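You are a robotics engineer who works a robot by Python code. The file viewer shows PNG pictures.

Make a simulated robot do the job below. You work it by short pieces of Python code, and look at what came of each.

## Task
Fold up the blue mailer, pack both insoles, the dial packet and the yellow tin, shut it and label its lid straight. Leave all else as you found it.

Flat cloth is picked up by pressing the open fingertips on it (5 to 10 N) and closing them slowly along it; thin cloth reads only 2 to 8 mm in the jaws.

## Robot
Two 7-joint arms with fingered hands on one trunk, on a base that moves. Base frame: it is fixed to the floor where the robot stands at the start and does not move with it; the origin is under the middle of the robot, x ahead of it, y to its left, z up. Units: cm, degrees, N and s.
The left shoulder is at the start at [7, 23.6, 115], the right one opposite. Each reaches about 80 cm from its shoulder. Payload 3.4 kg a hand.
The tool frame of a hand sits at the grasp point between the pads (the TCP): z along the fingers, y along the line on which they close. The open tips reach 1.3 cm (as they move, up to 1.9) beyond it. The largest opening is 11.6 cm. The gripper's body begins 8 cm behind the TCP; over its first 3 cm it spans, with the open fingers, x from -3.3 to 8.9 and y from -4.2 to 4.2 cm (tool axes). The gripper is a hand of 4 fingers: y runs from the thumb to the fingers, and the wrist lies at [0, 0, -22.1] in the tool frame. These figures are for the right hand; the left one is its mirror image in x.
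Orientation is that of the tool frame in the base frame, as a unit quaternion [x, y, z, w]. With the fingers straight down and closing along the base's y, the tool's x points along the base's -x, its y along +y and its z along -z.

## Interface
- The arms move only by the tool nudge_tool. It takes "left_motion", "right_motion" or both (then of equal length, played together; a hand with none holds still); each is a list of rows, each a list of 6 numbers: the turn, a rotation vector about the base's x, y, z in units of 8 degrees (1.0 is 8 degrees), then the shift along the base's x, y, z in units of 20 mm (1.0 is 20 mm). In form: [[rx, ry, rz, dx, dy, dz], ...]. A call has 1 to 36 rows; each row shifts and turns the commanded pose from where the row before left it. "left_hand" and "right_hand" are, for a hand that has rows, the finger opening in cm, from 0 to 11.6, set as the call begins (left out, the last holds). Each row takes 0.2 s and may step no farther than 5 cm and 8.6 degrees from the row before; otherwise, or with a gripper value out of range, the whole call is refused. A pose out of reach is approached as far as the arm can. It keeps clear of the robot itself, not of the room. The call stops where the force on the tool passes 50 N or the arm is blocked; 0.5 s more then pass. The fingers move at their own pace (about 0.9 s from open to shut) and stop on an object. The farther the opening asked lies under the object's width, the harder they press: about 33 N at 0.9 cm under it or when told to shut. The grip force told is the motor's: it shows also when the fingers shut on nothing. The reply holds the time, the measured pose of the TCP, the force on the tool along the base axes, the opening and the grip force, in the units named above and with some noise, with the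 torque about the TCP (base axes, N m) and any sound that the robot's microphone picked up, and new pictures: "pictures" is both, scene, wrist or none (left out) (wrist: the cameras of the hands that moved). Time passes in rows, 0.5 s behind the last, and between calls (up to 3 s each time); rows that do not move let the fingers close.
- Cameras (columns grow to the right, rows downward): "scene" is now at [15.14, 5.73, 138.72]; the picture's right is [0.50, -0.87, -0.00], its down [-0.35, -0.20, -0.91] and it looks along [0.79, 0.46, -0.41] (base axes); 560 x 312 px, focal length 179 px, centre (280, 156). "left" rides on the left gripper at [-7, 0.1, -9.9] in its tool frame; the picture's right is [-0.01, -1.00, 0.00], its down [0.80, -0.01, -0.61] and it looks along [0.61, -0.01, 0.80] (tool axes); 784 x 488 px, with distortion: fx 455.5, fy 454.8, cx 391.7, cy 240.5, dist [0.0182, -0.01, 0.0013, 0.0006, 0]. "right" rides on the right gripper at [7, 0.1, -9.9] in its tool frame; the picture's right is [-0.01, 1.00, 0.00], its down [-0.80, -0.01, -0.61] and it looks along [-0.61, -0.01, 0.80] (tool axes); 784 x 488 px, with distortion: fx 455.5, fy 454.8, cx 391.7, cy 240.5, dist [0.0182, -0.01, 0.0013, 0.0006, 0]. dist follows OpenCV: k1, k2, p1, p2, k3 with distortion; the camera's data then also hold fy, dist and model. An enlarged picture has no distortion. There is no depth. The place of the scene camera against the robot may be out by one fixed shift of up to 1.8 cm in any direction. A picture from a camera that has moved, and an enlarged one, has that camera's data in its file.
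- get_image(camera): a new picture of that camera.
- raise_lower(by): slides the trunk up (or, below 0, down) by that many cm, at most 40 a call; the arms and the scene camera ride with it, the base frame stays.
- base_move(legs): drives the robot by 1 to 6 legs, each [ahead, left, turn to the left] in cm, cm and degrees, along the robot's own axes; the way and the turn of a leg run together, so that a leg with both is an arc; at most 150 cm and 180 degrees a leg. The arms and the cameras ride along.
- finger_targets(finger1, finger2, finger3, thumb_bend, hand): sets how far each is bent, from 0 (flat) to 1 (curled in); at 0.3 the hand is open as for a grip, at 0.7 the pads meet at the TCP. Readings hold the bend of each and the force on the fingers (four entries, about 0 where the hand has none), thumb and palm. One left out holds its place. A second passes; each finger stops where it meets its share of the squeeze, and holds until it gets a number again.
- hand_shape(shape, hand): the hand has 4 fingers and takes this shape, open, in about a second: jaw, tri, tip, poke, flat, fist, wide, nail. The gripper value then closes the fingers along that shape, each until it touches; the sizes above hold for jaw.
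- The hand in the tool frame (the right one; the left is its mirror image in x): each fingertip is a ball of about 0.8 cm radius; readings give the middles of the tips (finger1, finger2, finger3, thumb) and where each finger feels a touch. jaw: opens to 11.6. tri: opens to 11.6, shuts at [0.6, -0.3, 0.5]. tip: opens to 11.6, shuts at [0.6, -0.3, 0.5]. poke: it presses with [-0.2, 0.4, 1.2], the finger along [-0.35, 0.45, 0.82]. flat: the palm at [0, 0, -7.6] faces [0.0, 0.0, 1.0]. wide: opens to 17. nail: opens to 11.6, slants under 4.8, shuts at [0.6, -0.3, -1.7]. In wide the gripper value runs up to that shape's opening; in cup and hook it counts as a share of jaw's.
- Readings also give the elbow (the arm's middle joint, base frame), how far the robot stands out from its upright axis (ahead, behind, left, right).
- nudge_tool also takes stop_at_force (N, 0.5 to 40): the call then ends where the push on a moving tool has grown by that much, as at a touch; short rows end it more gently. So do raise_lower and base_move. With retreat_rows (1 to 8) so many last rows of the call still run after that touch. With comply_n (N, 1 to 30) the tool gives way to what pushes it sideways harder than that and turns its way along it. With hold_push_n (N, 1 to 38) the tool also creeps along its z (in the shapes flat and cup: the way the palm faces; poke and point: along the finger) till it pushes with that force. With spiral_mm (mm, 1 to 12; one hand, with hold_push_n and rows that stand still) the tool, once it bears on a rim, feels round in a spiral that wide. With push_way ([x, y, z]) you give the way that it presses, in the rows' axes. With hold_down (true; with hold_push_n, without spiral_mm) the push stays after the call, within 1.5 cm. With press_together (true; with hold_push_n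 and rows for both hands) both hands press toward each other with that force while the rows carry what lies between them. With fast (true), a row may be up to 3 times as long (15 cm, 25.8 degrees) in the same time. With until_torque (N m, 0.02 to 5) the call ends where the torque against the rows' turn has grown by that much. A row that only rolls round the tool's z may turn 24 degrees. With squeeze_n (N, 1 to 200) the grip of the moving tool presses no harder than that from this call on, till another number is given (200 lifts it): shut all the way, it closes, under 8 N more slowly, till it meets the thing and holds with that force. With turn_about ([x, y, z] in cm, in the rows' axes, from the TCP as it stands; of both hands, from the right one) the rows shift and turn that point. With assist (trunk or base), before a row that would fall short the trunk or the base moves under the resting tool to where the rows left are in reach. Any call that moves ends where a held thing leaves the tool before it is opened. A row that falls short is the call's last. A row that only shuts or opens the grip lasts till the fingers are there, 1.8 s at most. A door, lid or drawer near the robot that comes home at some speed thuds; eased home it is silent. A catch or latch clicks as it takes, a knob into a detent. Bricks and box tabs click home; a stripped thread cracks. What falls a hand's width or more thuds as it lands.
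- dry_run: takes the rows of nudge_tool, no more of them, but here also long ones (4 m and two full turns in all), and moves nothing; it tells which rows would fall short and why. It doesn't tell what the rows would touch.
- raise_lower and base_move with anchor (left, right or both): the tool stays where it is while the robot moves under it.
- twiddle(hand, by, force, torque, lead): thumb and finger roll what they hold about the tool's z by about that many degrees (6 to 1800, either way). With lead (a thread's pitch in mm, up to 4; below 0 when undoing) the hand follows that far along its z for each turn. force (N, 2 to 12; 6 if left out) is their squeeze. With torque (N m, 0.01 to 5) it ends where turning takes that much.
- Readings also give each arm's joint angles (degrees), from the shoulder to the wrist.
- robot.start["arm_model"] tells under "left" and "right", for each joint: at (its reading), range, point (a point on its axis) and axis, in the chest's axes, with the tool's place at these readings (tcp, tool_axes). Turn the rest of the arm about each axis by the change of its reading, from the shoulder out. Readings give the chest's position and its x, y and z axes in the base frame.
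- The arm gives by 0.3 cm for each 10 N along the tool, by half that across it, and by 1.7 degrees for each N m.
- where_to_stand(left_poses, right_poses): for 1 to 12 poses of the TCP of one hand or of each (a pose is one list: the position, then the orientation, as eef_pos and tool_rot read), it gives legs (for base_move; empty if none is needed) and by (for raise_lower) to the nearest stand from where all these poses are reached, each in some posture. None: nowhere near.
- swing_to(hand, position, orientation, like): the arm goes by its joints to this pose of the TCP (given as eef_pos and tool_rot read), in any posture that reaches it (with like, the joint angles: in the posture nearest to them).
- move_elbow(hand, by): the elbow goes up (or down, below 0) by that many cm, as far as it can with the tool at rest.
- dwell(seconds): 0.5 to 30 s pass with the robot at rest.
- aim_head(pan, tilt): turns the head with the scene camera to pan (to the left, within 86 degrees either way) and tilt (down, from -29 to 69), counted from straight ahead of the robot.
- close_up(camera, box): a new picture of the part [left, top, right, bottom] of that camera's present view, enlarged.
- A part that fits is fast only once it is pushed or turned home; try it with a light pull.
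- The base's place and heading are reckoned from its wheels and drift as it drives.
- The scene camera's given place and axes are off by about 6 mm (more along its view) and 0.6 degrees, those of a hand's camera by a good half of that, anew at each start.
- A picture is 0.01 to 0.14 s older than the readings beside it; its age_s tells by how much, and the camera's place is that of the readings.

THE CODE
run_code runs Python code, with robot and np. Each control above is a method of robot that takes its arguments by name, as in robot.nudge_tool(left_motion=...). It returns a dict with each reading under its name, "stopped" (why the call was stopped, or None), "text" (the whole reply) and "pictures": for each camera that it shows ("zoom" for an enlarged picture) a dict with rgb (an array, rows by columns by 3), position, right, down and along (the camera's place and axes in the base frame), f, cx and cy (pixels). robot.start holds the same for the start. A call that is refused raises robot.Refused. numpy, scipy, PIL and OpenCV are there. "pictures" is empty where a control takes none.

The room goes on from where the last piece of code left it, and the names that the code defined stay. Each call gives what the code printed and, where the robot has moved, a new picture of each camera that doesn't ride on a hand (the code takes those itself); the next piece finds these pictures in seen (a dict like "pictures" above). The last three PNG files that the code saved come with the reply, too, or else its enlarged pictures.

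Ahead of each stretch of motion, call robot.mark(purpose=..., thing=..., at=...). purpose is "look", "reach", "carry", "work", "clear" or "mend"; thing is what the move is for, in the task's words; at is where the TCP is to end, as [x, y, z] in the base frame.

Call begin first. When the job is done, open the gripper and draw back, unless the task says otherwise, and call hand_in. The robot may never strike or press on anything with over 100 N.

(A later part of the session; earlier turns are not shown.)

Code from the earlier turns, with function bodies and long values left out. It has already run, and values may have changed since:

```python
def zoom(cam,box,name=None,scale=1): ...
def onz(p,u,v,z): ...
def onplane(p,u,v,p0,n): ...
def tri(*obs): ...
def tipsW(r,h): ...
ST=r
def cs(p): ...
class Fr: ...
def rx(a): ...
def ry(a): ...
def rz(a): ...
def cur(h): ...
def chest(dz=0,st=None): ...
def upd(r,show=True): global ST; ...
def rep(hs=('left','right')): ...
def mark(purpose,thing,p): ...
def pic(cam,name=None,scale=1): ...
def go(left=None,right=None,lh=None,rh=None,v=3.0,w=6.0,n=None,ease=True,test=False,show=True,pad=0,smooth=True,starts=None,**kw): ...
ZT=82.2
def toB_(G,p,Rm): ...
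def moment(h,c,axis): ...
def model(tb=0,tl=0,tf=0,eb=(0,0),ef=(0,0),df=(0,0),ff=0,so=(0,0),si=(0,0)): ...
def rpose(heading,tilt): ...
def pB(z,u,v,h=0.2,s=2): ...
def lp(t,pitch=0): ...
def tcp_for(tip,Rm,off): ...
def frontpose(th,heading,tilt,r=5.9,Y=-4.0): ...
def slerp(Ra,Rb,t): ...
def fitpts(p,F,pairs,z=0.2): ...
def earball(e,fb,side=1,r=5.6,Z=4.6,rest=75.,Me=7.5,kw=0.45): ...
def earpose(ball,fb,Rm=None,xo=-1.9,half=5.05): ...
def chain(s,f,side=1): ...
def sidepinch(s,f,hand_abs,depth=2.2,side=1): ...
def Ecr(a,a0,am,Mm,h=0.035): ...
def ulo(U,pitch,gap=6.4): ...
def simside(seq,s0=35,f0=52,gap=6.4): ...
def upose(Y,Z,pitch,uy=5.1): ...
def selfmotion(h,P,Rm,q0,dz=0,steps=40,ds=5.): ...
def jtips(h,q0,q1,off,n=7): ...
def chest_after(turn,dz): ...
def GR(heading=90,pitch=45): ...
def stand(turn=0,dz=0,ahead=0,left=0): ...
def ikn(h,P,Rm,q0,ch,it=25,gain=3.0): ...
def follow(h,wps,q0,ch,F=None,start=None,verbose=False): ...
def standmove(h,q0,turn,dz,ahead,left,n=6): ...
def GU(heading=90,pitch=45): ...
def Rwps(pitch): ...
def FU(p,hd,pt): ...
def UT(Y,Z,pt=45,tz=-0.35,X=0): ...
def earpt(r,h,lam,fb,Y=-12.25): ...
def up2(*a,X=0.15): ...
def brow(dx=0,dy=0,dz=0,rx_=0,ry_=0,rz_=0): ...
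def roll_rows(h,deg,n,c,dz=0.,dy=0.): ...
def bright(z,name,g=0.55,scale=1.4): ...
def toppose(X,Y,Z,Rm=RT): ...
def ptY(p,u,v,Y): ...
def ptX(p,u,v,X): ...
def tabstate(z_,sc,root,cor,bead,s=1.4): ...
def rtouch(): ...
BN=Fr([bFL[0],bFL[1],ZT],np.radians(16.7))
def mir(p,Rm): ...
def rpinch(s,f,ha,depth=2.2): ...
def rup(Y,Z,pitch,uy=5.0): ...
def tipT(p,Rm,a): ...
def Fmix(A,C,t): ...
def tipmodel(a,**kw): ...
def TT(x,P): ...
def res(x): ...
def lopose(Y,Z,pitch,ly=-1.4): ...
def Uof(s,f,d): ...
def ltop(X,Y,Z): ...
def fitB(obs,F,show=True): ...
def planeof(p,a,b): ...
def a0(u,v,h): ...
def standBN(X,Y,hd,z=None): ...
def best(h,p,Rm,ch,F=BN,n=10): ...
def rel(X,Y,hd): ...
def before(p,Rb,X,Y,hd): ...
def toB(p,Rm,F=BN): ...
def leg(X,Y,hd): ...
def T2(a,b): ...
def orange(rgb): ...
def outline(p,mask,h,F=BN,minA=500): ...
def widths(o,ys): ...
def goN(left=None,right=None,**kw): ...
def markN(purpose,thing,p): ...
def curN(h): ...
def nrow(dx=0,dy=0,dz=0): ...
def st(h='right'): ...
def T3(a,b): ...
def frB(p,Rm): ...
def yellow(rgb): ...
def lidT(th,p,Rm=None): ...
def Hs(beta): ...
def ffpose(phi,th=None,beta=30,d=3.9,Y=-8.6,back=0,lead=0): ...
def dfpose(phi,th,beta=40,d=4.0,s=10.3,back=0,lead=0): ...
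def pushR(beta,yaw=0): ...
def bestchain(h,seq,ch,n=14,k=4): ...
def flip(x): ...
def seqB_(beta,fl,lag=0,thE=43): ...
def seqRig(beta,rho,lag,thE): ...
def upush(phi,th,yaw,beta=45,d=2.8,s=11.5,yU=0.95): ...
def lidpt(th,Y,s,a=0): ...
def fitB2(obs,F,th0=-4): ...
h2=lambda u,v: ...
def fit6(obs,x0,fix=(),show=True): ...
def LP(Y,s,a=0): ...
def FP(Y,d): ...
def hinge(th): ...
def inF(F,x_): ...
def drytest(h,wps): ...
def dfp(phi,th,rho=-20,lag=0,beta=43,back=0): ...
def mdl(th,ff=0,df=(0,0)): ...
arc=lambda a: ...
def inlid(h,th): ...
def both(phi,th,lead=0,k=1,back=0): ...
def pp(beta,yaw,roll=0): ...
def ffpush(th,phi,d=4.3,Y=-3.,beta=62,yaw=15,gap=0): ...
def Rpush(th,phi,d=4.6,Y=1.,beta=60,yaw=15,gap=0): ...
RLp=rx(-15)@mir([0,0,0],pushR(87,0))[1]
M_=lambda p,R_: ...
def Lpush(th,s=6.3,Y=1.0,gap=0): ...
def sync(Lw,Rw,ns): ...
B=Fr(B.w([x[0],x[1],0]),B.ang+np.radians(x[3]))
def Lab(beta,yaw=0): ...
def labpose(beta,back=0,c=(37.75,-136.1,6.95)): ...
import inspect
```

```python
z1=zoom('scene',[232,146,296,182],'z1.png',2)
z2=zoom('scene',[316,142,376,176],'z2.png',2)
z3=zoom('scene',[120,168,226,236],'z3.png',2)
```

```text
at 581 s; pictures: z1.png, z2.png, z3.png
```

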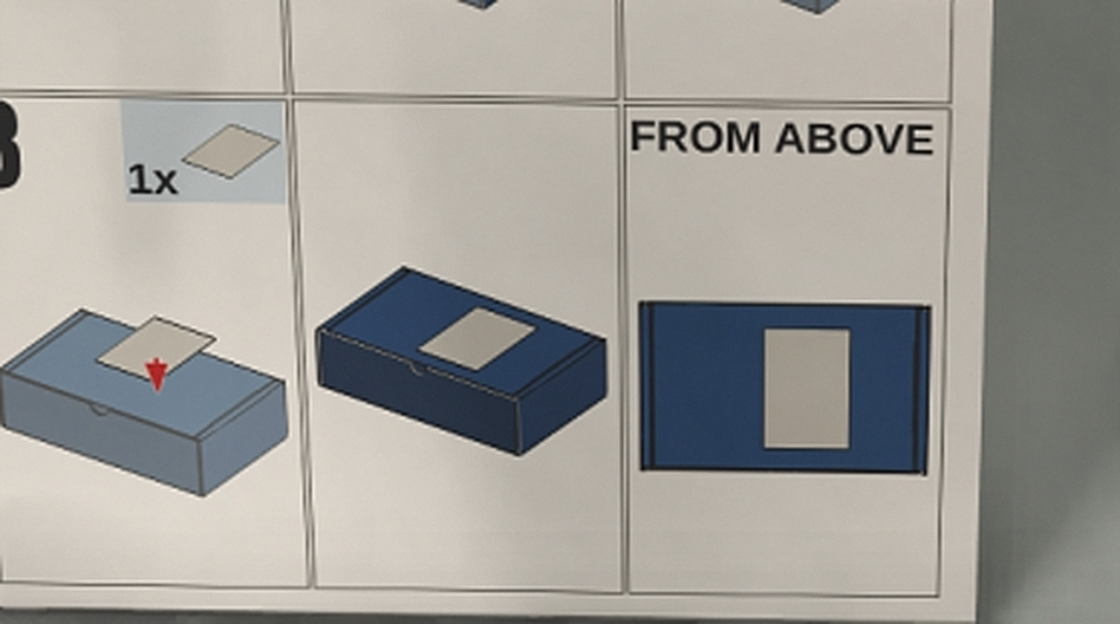

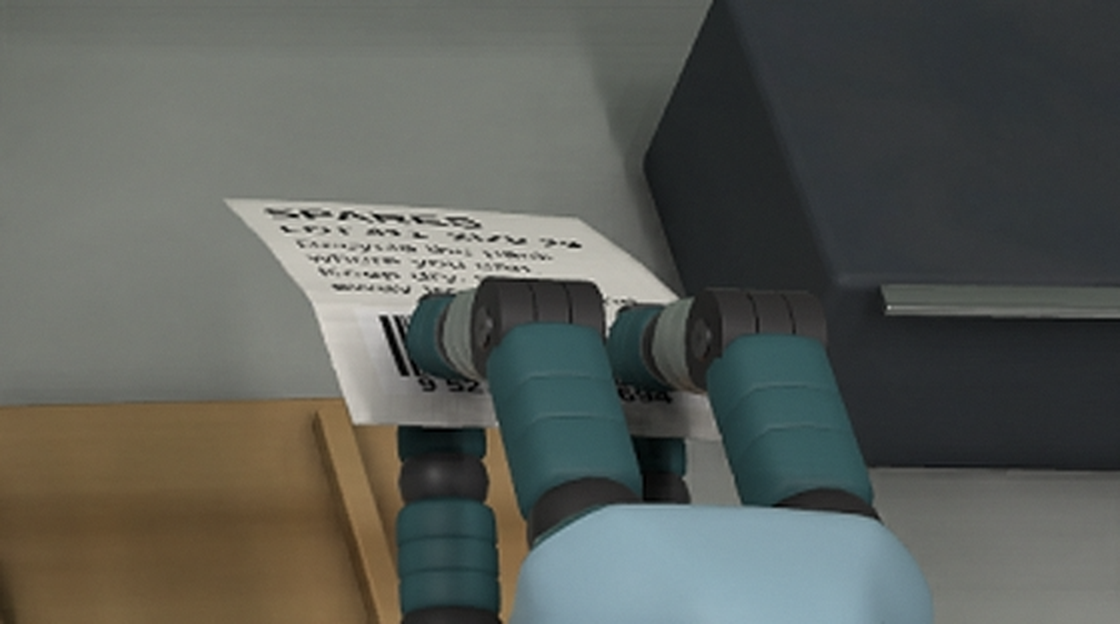

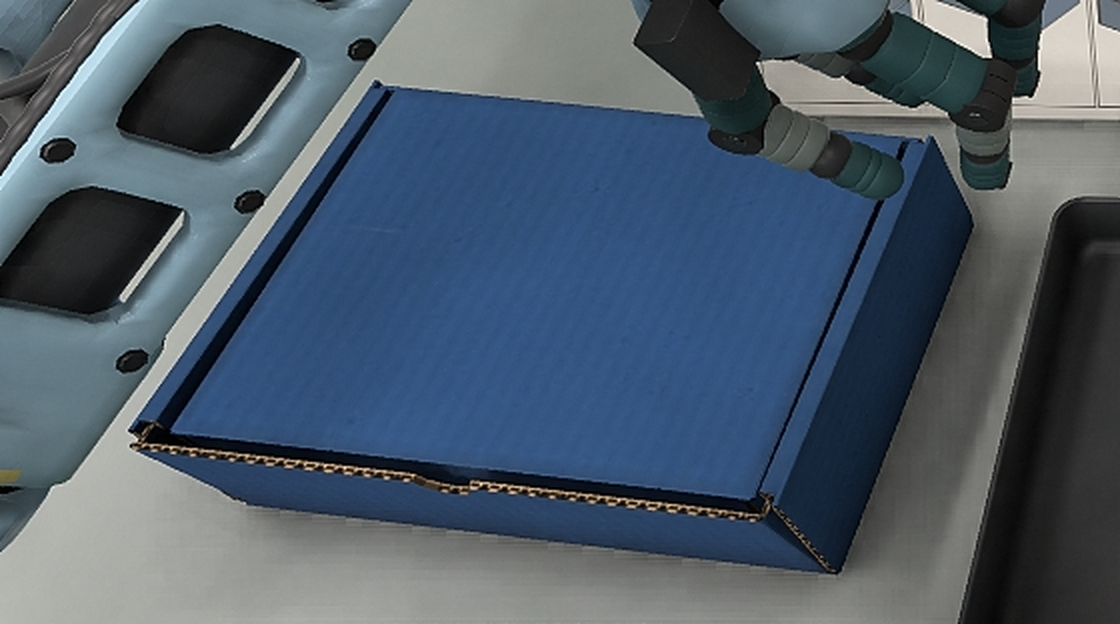

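```python
def Bb(p,R,X,Y,hd):
    pn,Rn=frB(np.array(p,float),R); return toB(*before(pn,Rn,X,Y,hd))
print(RLp.round(2))
RD=ry(0)@np.diag([-1.,1,-1])
def Ldn(lean=0,yaw=0): return rz(yaw)@rx(-lean)@RD
print(Ldn(15).round(2))
for S in [(-32,-51,-1),(-32,-56,-1),(-32,-60,-1),(-32,-56,-5),(-34,-56,-5),(-30,-56,-1)]:
    Rw=[((-4,-2,18),Lab(20)),((-2.8,-2,13.7),Lab(20)),((-4.9,-2,9.3),Lab(45)),((-9,-2,10),Lab(45)),((-12,-12,16),Lab(45))]
    Lw=[((2.6,8,18),Ldn(10)),((2.6,-2,12),Ldn(5)),((2.6,-2,8.6),Ldn(0)),((-3,-2,8.6),Ldn(0))]
    print(S)
    print('  R',drytest('right',[Bb(*w,*S) for w in Rw]))
    print('  L',drytest('left',[Bb(*w,*S) for w in Lw]))
```

```text
[[-1.    0.    0.05]
 [-0.01  0.97 -0.26]
 [-0.05 -0.26 -0.96]]
[[-1.    0.    0.  ]
 [ 0.    0.97 -0.26]
 [ 0.   -0.26 -0.97]]
(-32, -51, -1)
  R every row is in reach
  L every row is in reach
(-32, -56, -1)
  R every row is in reach
  L every row is in reach
(-32, -60, -1)
  R every row is in reach
  L every row is in reach
(-32, -56, -5)
  R every row is in reach
  L every row is in reach
(-34, -56, -5)
  R every row is in reach
  L every row is in reach
(-30, -56, -1)
  R every row is in reach
  L every row is in reach
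at 581 s; pictures: scene
```

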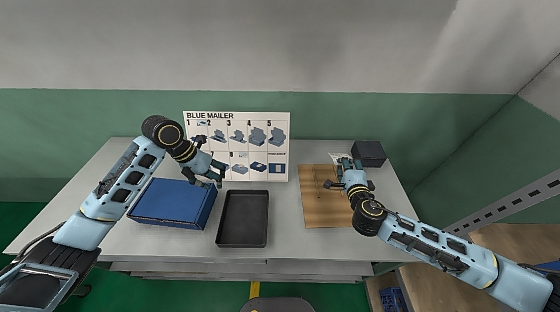

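```python
qk=[k for k in ST if 'joint' in k]; print(qk)
qR=[16,58,-55,121,-34,-58,92]; qL=[29,37,-25,106,60,-104,122]
for S in [(-32,-51,-1),(-32,-56,-1),(-32,-60,-1),(-32,-56,-5),(-35,-56,-5),(-35,-60,-5)]:
    print(S)
    for h,q0,wp in (('right',qR,Rw),('left',qL,Lw)):
        q,e,m=follow(h,[Bb(*w,*S) for w in wp],q0,chest(),verbose=False); print('  ',h,q.round(),round(e,2),round(m))
```

```text
['left_joint angles', 'right_joint angles', "right joints allow a turn about the tool's z of"]
(-32, -51, -1)
   right [ -4.  36. -51. 141. -22. -88.  62.] 0.0 3
   left [ 60.   4. -82.  69.  60. -84. 151.] 0.0 14
(-32, -56, -1)
   right [ -3.  24. -56. 135. -29. -92.  58.] 0.0 9
   left [ 57.  13. -78.  79.  58. -87. 149.] 0.0 14
(-32, -60, -1)
   right [  0.  16. -61. 129. -33. -94.  58.] 0.0 15
   left [ 55.  21. -75.  85.  57. -88. 146.] 0.0 14
(-32, -56, -5)
   right [  2.  22. -60. 133. -27. -91.  57.] 0.0 11
   left [ 53.  19. -74.  84.  55. -89. 150.] 0.0 14
(-35, -56, -5)
   right [ 10.  23. -60. 128. -20. -92.  60.] 0.0 16
   left [ 57.  16. -75.  76.  58. -86. 146.] 0.0 14
(-35, -60, -5)
   right [ 13.  16. -65. 123. -22. -95.  62.] 0.0 19
   left [ 54.  23. -72.  82.  58. -87. 144.] 0.0 14
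at 581 s; pictures: none, as the robot has not moved
```

```python
S=(-34,-59,-3)
lg=leg(*S);print(lg)
mark('carry','label',[-4.9,-2,9.3])
r=upd(robot.base_move(legs=[lg]),True)
x,y,h0=ST['robot x, y, heading'];print(BN.b([x,y,ZT]),h0-np.degrees(BN.ang),curN('left')[0],curN('right')[0])
pic('scene','s.png',2);pic('right','r.png');pic('left','l.png')
```

```text
[-5.579621874773802, 35.05524268600294, -4.600000000000001]
t 584.1 stopped: None | chest z 130.5
left tcp [-4.85 12.39 18.87] z [ 0.04 -0.26 -0.96] y [ 0.04  0.96 -0.26] F [-0.18  0.14 -0.4 ] gap 2.63 grip 0.0 ff [0.1, 0.1, 0.0, 0.1, 0.0, 0.1] q [  29.   37.  -25.  106.   60. -104.  122.]
right tcp [  3.36 -30.87  19.95] z [ 0.97 -0.02 -0.26] y [ 0.26 -0.    0.97] F [ 0.08 -0.12 -0.5 ] gap 0.02 grip 9.1 ff [8.0, 7.2, 6.6, 0.0, 8.5, 0.0] q [ 16.  58. -55. 121. -34. -58.  92.]
   > right_touch: [[1.79, 0.24, 0.4], [-1.86, 0.21, 0.39], [-1.93, 0.11, 0.27], [1.72, 0.23, 0.31]]
[-33.7  -58.94   0.  ] -2.8999999999999986 [ 13.9  -40.99  18.87] [ 18.21 -84.81  19.95]
at 584 s; pictures: scene, s.png, r.png, l.png
```

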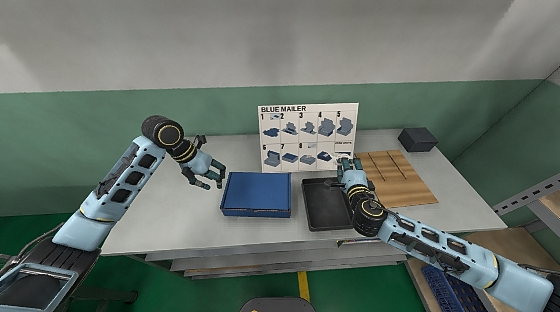

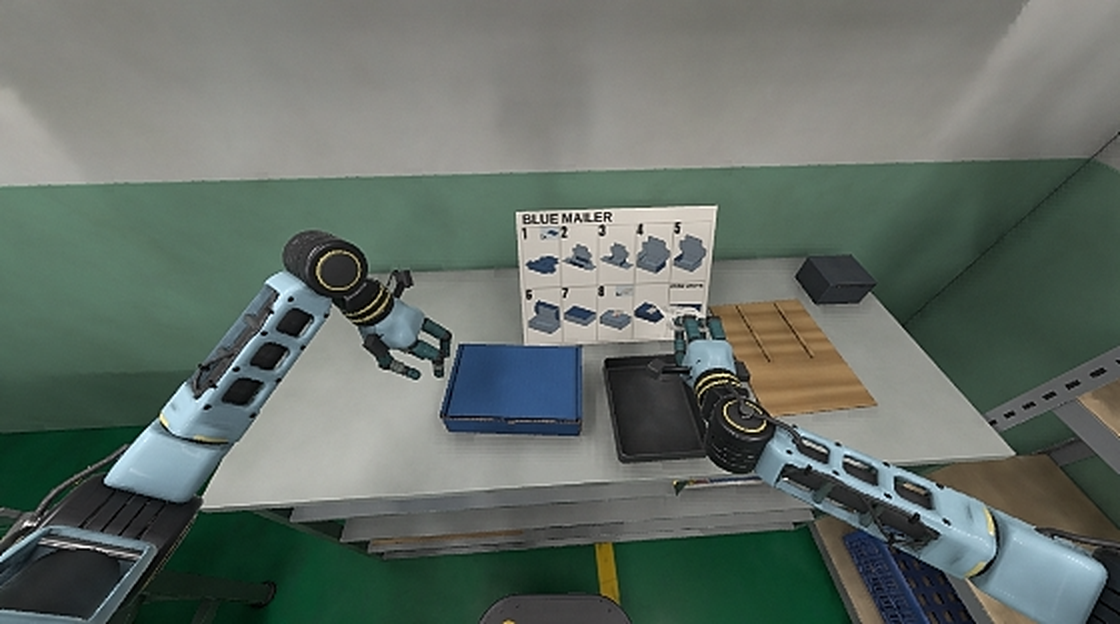

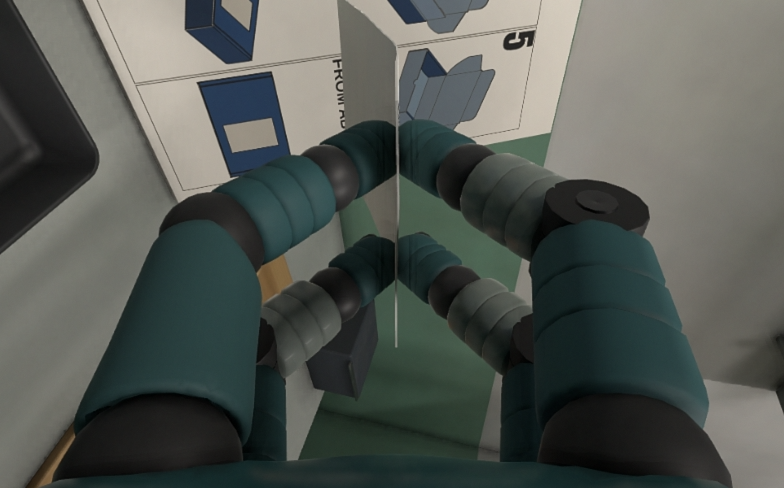

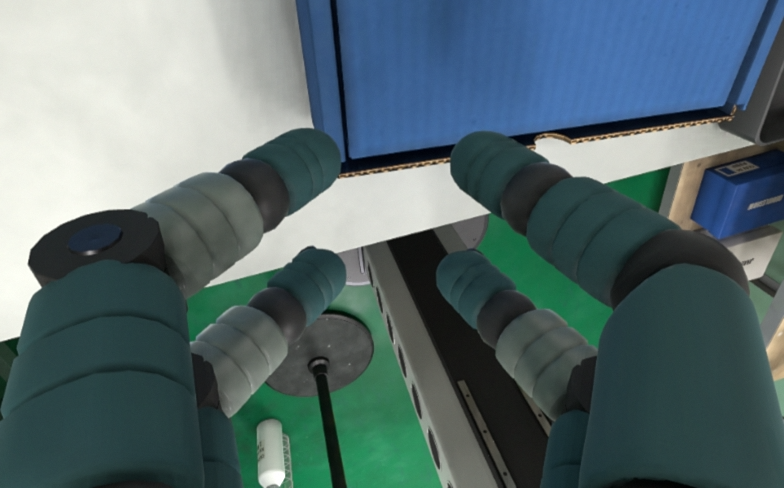

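```python
zb=zoom('scene',[208,162,304,222],'z1.png',2)
z2=zoom('scene',[300,220,400,275],'z2.png',2)
pl=pic('left','l.png',2)
print(zb['rgb'].shape)
```

```text
(312, 560, 3)
at 584 s; pictures: z1.png, z2.png, l.png
```

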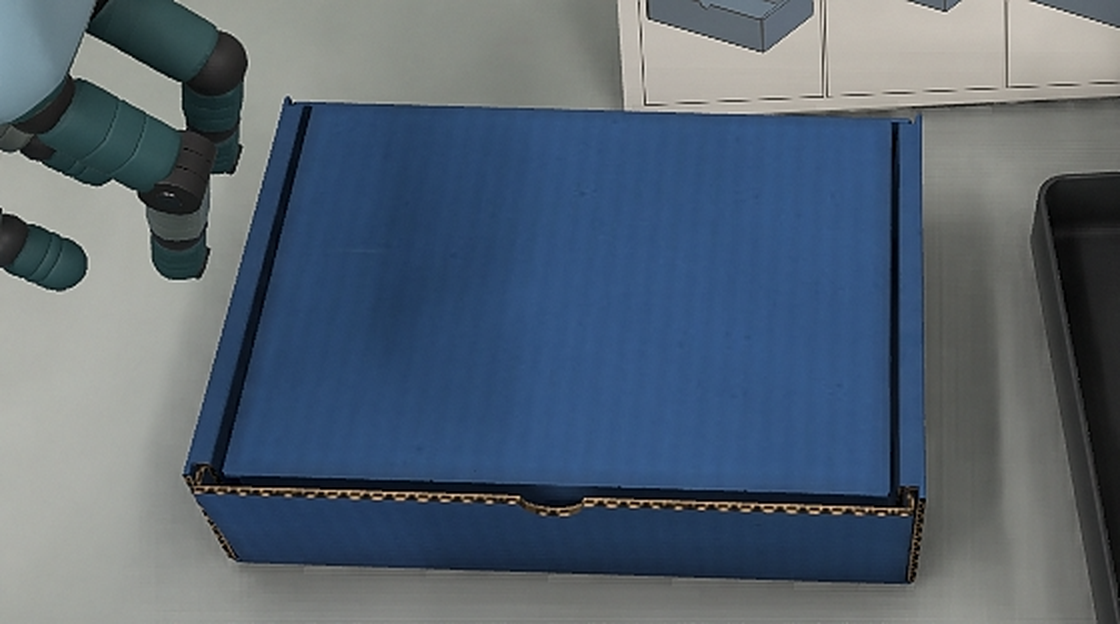

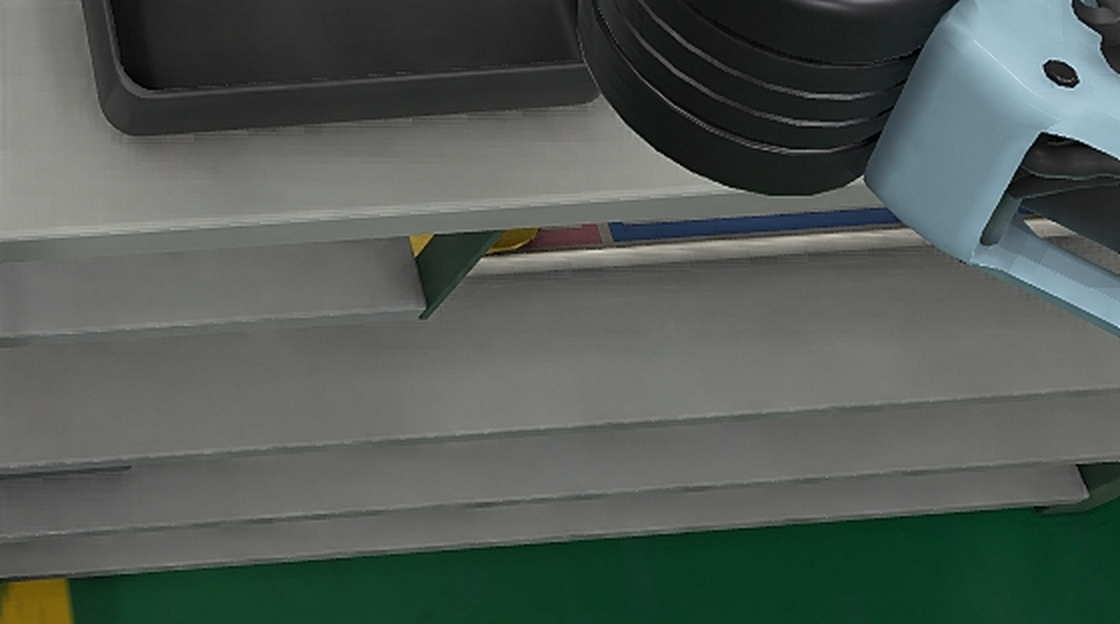

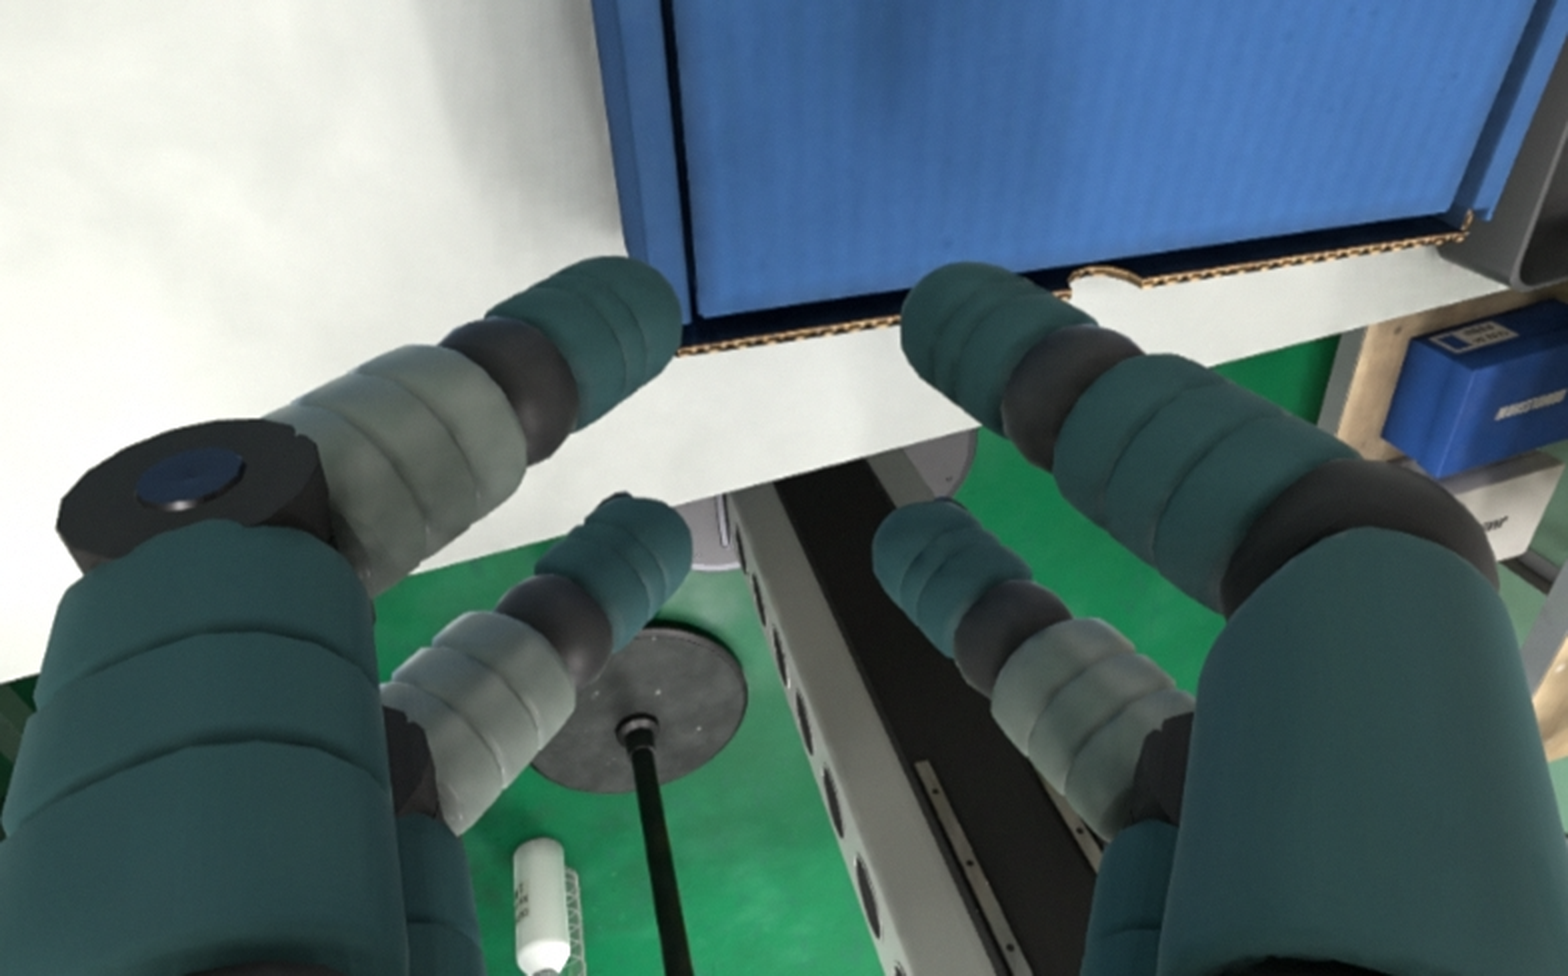

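```python
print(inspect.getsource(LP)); 
c=cs(zb)
hh=lambda u,v:(u/2-0.25,v/2-0.25)
obs=[(c,hh(287,99),[8.1,12.7,7.55]),(c,hh(920,116),[8.1,-12.7,7.55]),(c,hh(184,474),[-8.1,12.7,7.55]),(c,hh(926,499),[-8.1,-12.7,7.55]),
(c,hh(311,106),LP(11.5,0)),(c,hh(892,122),LP(-11.5,0)),(c,hh(223,474),LP(11.5,15.6)),(c,hh(890,497),LP(-11.5,15.6))]
x,pl_=fit6(obs,[0,0,0,0,0,0,0,90,90],fix=(2,4,5,6,8))
for Z in (7.0,7.3):
  print('scene',[B.b(onz(c,hh(*uv),ZT+Z)).round(2).tolist() for uv in [(311,106),(892,122),(223,474),(890,497),(552,505)]])
  print('left',[B.b(onz(pl,hh(*uv),ZT+Z)).round(2).tolist() for uv in [(676,0),(1535,0),(700,318),(1450,212),(1070,288),(1142,284)]])
```

```text
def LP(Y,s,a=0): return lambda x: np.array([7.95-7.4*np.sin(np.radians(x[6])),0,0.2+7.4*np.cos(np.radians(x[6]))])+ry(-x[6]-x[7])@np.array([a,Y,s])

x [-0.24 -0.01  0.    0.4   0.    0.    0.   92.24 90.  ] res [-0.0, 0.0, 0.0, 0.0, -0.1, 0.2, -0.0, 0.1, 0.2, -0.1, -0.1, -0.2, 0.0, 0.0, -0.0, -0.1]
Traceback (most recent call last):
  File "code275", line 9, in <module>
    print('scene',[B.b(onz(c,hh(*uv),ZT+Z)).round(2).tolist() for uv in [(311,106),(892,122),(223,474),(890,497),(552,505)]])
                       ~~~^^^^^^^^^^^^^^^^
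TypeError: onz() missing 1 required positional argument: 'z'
at 584 s; pictures: none, as the robot has not moved
```

```python
B=Fr(B.w([x[0],x[1],0]),B.ang+np.radians(x[3]))
for Z in (7.0,7.3):
  print('scene',[B.b(onz(c,*hh(*uv),ZT+Z)).round(2).tolist() for uv in [(311,106),(892,122),(223,474),(890,497),(552,505)]])
  print('left',[B.b(onz(pl,*hh(*uv),ZT+Z)).round(2).tolist() for uv in [(676,0),(1535,0),(700,318),(1450,212),(1070,288),(1142,284)]])
```

```text
scene [[8.21, 11.83, 7.0], [8.21, -11.57, 7.0], [-7.62, 11.55, 7.0], [-7.7, -11.53, 7.0], [-8.37, 0.04, 7.0]]
left [[-0.59, 11.33, 7.0], [-2.2, -12.14, 7.0], [-7.92, 11.47, 7.0], [-8.04, -12.06, 7.0], [-8.66, 0.75, 7.0], [-8.88, -1.61, 7.0]]
scene [[7.99, 11.73, 7.3], [7.99, -11.56, 7.3], [-7.76, 11.45, 7.3], [-7.84, -11.52, 7.3], [-8.51, -0.01, 7.3]]
left [[-0.56, 11.38, 7.3], [-2.14, -11.77, 7.3], [-7.78, 11.51, 7.3], [-7.9, -11.69, 7.3], [-8.51, 0.94, 7.3], [-8.73, -1.38, 7.3]]
at 584 s; pictures: none, as the robot has not moved
```

```python
pR=([-3.0,-1.8,17.3],Lab(20)); pL=([4.5,9.5,16.5],Ldn(15))
go(left=[pL],right=[([-0.5,-14,19.3],Lab(18,-1)),pR],test=True,v=3.0)
mark('carry','label',pR[0])
r=go(left=[pL],right=[([-0.5,-14,19.3],Lab(18,-1)),pR],v=3.0,pad=1)
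pl=pic('left','l.png');pr=pic('right','r.png');zs=zoom('scene',[218,152,306,212],'z1.png',2)
```

```text
12 rows; every row is in reach
left fingertips at the last pose, as now bent (base frame): [[56.3, 73.1, 97.9], [52.6, 72.4, 97.7], [53.4, 68.5, 98.8], [57.0, 69.2, 98.8]]
right fingertips at the last pose, as now bent (base frame): [[50.0, 60.5, 100.1], [50.7, 56.8, 100.0], [50.3, 56.7, 99.0], [49.6, 60.3, 99.0]]
t 588.1 stopped: None | chest z 130.41
left tcp [ 4.48  9.2  16.61] z [ 0.   -0.26 -0.97] y [ 0.    0.97 -0.26] F [-0.65 -0.17 -0.4 ] gap 2.63 grip 0.1 ff [0.1, 0.1, 0.0, 0.0, 0.0, 0.0] q [ 46.  22. -33.  74.  54. -99. 115.]
right tcp [-3.01 -1.77 17.23] z [ 0.94 -0.   -0.34] y [ 0.34 -0.01  0.94] F [-0.38 -0.33 -0.7 ] gap 0.02 grip 8.9 ff [7.3, 7.2, 6.3, 0.0, 7.5, 0.0] q [ 22.   4. -73.  96. -46. -81.  78.]
   > right_touch: [[1.79, 0.21, 0.39], [-1.91, 0.19, 0.43], [-1.92, 0.1, 0.31], [1.83, 0.12, 0.36]]
   > left joints allow a turn about the tool's z of: [290.0, -90.0]
   > right joints allow a turn about the tool's z of: [100.0, -320.0]
at 588 s; pictures: scene, l.png, r.png, z1.png
```

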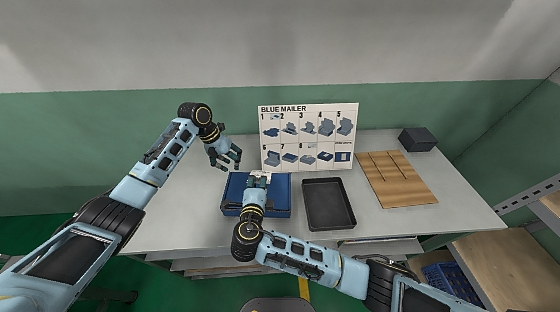

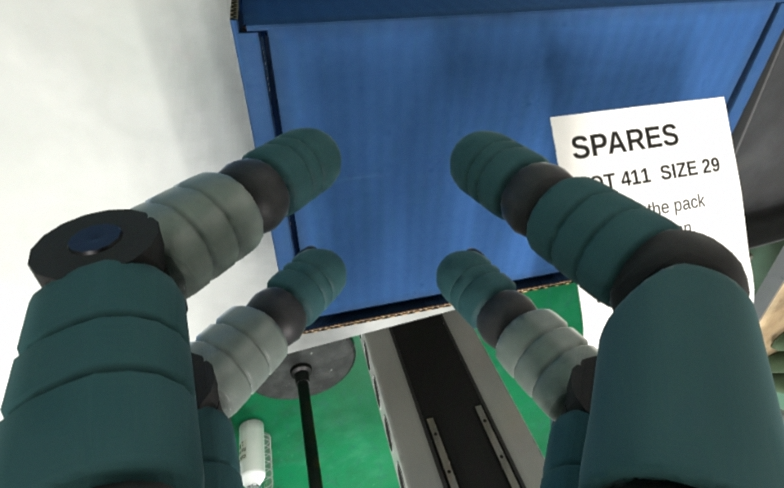

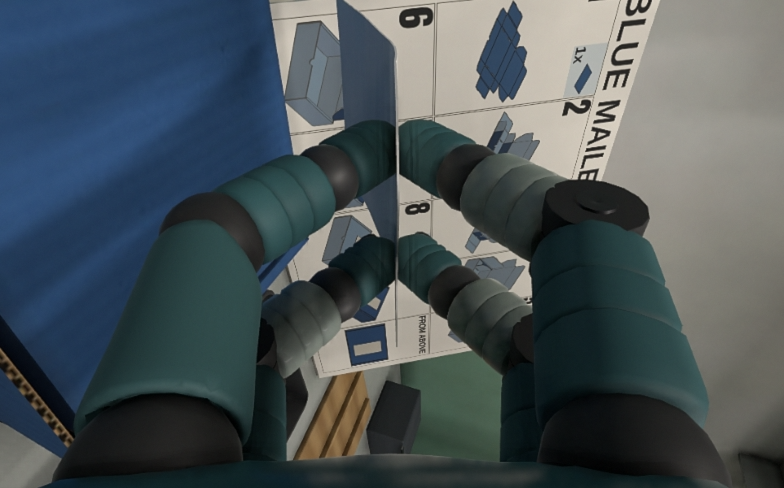

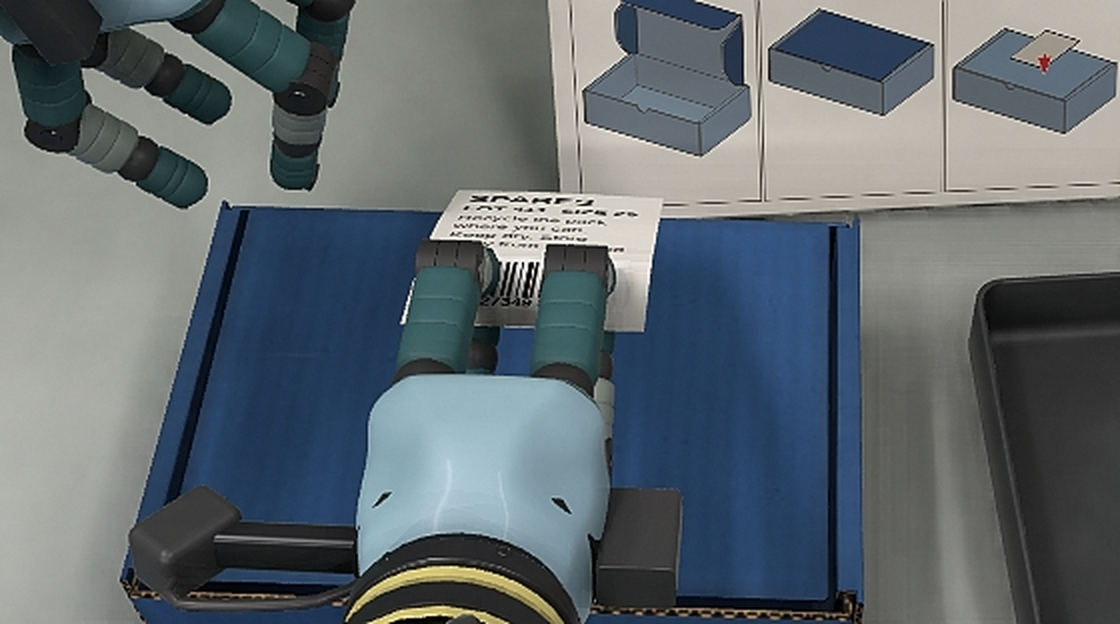

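```python
zs=zoom('scene',[246,166,278,188],'z1.png',2)
zl=zoom('left',[520,70,784,234],'z2.png',1)
zb=zoom('scene',[218,162,298,222],'z3.png',2)
```

```text
at 588 s; pictures: z1.png, z2.png, z3.png
```

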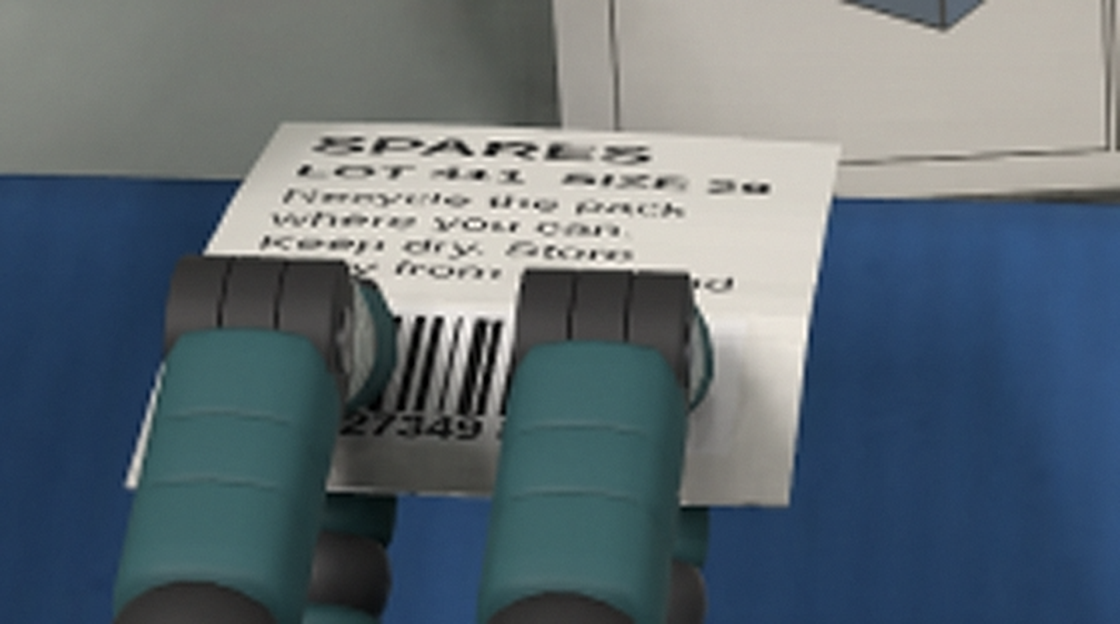

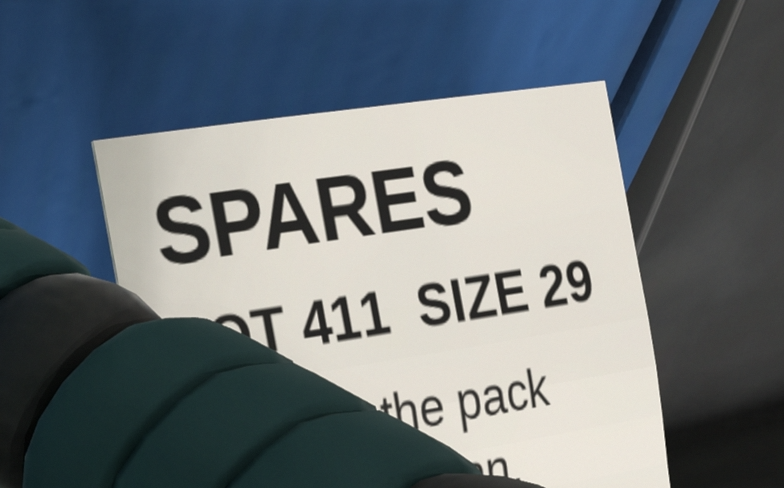

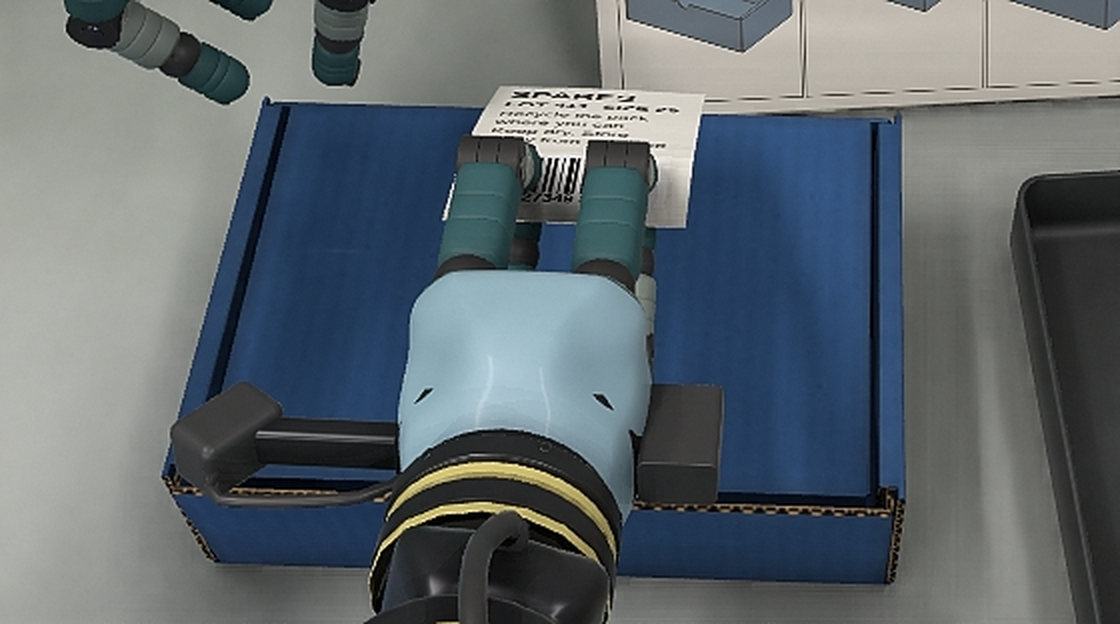

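```python
c=cs(zs)
for uvS,uvL in (((282,122),(94,141)),((841,146),(605,81))):
    X,e=tri((c,*hh(*uvS)),(zl,*uvL));print(B.b(X).round(2),e)
P,Rm=cur('right')
for uv in ((126,487),(789,506),(808,317)):
    X=onplane(c,*hh(*uv),P+Rm[:,1]*0.1,Rm[:,1]);print(B.b(X).round(2),(Rm.T@(X-P)).round(2))
cb=cs(zb)
print([B.b(onz(cb,*hh(*uv),ZT+Z)).round(2).tolist() for uv,Z in [((290,106),7.5),((871,122),7.5),((868,497),7.2),((266,99),7.55),((899,116),7.55),((163,474),7.55),((905,499),7.55)]])
print([B.b(onz(pl,*uv,ZT+Z)).round(2).tolist() for uv,Z in [((268,32),7.5),((775,3),7.5),((315,320),7.2),((560,272),7.2)]])
```

```text
[ 5.29  2.31 12.57] [0.03, 0.03]
[ 5.28 -5.26 12.43] [0.05, 0.05]
[-3.93  2.32 17.7 ] [ 4.09  0.1  -1.03]
[-3.89 -5.35 17.64] [-3.58  0.1  -0.96]
[-0.33 -5.29 16.34] [-3.51  0.1   2.83]
[[7.84, 11.66, 7.5], [7.84, -11.52, 7.5], [-7.78, -11.46, 7.2], [8.12, 12.67, 7.55], [8.13, -12.63, 7.55], [-7.9, 12.7, 7.55], [-7.97, -12.71, 7.55]]
[[7.51, 11.41, 7.5], [7.5, -12.03, 7.5], [-8.14, 11.17, 7.2], [-8.01, -4.78, 7.2]]
at 588 s; pictures: none, as the robot has not moved
```

```python
Yl=-2.3
wp=[([-2.9,Yl,14.2],Lab(20)),([-2.95,Yl,12.3],Lab(20)),([-3.7,Yl,11.3],Lab(29)),([-3.9,Yl,10.35],Lab(36)),([-3.9,Yl,9.7],Lab(40))]
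print(drytest('right',wp))
mark('carry','label',wp[-1][0])
r=go(right=wp,v=0.8,w=3,pad=1,stop_at_force=4)
pl=pic('left','l.png');pr=pic('right','r.png');zs=zoom('scene',[218,162,298,222],'z1.png',2)
```

```text
every row is in reach
t 592.3 stopped: None | chest z 130.38
left tcp [ 4.46  9.21 16.62] z [ 0.   -0.26 -0.97] y [ 0.    0.97 -0.26] F [-0.22 -0.06 -0.2 ] gap 2.63 grip 0.0 ff [0.0, 0.1, 0.0, 0.0, 0.0, 0.1] q [ 46.  22. -33.  74.  54. -99. 115.]
right tcp [-3.93 -2.13  9.81] z [ 0.77 -0.   -0.64] y [0.64 0.01 0.77] F [-1.08  0.23 -0.7 ] gap 0.02 grip 9.3 ff [7.5, 7.1, 6.3, 0.0, 7.7, 0.0] q [ 20.   2. -67.  92. -28. -80.  71.]
   > right_touch: [[1.76, 0.18, 0.43], [-1.82, 0.19, 0.44], [-1.9, 0.12, 0.31], [1.78, 0.02, 0.47]]
   > right joints allow a turn about the tool's z of: [70.0, -310.0]
at 592 s; pictures: scene, l.png, r.png, z1.png
```

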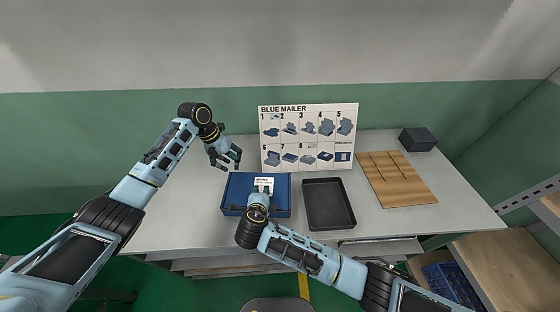

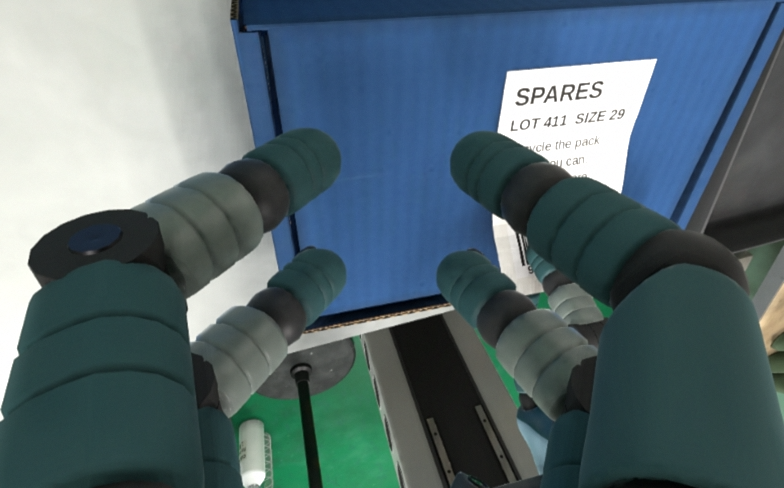

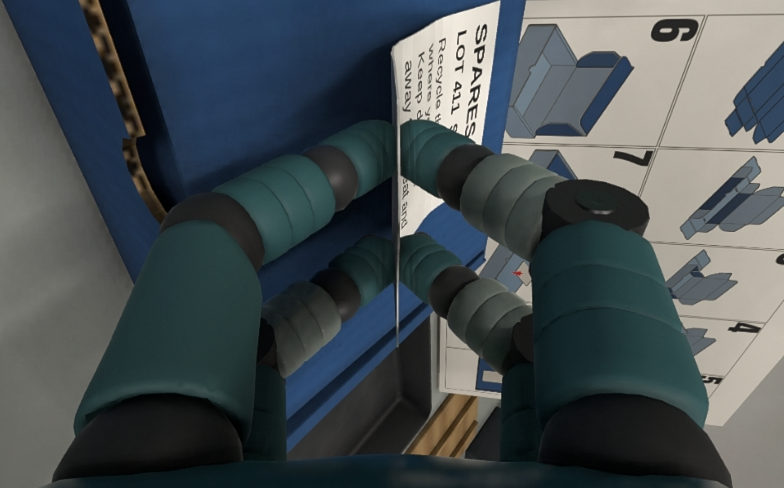

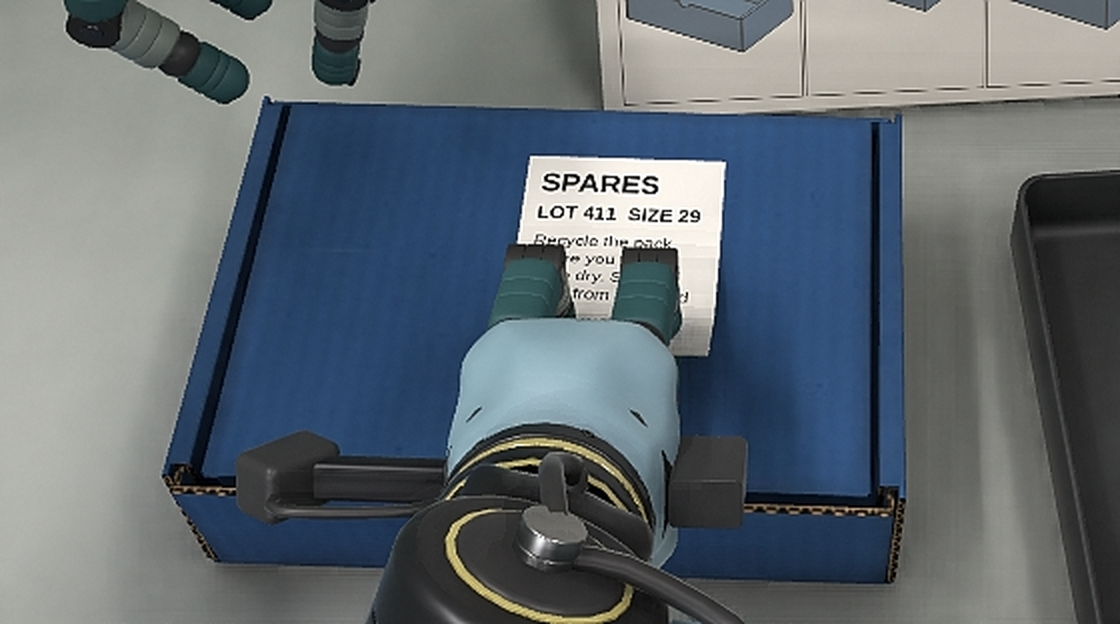

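```python
c=cs(zs)
print('scene',[B.b(onz(c,*hh(*uv),ZT+7.5)).round(2).tolist() for uv in [(529,156),(726,162),(517,243),(719,265),(290,106),(871,122)]])
print('left',[B.b(onz(pl,*uv,ZT+7.5)).round(2).tolist() for uv in [(507,71),(657,59),(499,133),(627,165),(268,32),(775,3)]])
print('right',[B.b(onz(pr,*uv,ZT+7.5)).round(2).tolist() for uv in [(501,1),(485,148),(440,20),(392,46)]])
zl=zoom('left',[460,30,720,192],'z2.png',1)
```

```text
scene [[5.72, 1.83, 7.5], [5.7, -5.87, 7.5], [1.74, 1.79, 7.5], [1.04, -5.86, 7.5], [7.81, 11.66, 7.5], [7.81, -11.52, 7.5]]
left [[5.37, 1.44, 7.5], [5.32, -6.36, 7.5], [2.45, 1.36, 7.5], [-0.36, -6.8, 7.5], [7.51, 11.42, 7.5], [7.49, -12.04, 7.5]]
right [[4.97, 1.65, 7.5], [5.29, -4.18, 7.5], [1.21, 1.63, 7.5], [-1.09, 1.32, 7.5]]
at 592 s; pictures: z2.png
```

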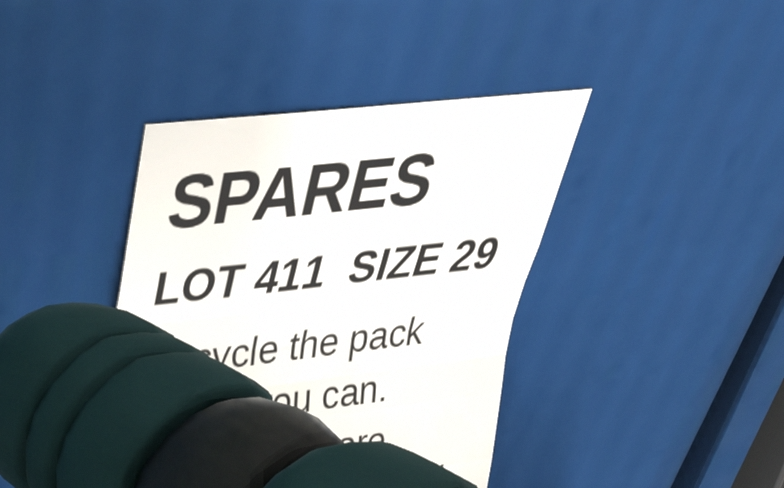

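```python
wp=[([3.6,1.5,13.2],Ldn(6)),([3.2,-2.0,10.6],Ldn(0)),([3.2,-2.0,9.4],Ldn(0))]
print(drytest('left',wp))
mark('work','label',[3.2,-2.0,8.7])
r=go(left=wp,lh=3.6,v=2.2,w=5,pad=1)
print([B.b(t).round(2).tolist() for t in tipsW(ST,'left')])
pl=pic('left','l.png');pr=pic('right','r.png');zs=zoom('scene',[218,152,298,212],'z1.png',2)
```

```text
every row is in reach
t 594.6 stopped: None | chest z 130.42
left tcp [ 3.24 -2.03  9.26] z [-0.  0. -1.] y [-0.  1.  0.] F [-1.14 -0.07  0.9 ] gap 3.61 grip 0.0 ff [0.0, 0.0, 0.1, 0.0, 0.0, 0.1] q [ 49.   3. -49.  60.  36. -94. 127.]
right tcp [-3.91 -2.39  9.67] z [ 0.77 -0.   -0.64] y [0.64 0.01 0.77] F [ 0.04 -0.31 -0.1 ] gap 0.02 grip 9.0 ff [7.5, 7.1, 6.4, 0.0, 7.6, 0.0] q [ 20.   2. -67.  92. -28. -80.  71.]
   > right_touch: [[1.74, 0.26, 0.43], [-1.91, 0.22, 0.39], [-1.94, 0.06, 0.38], [1.83, 0.07, 0.52]]
   > left joints allow a turn about the tool's z of: [310.0, -60.0]
[[5.15, 0.56, 8.78], [1.36, 0.59, 8.76], [1.36, -4.61, 8.77], [5.01, -4.66, 8.79]]
at 595 s; pictures: scene, l.png, r.png, z1.png
```

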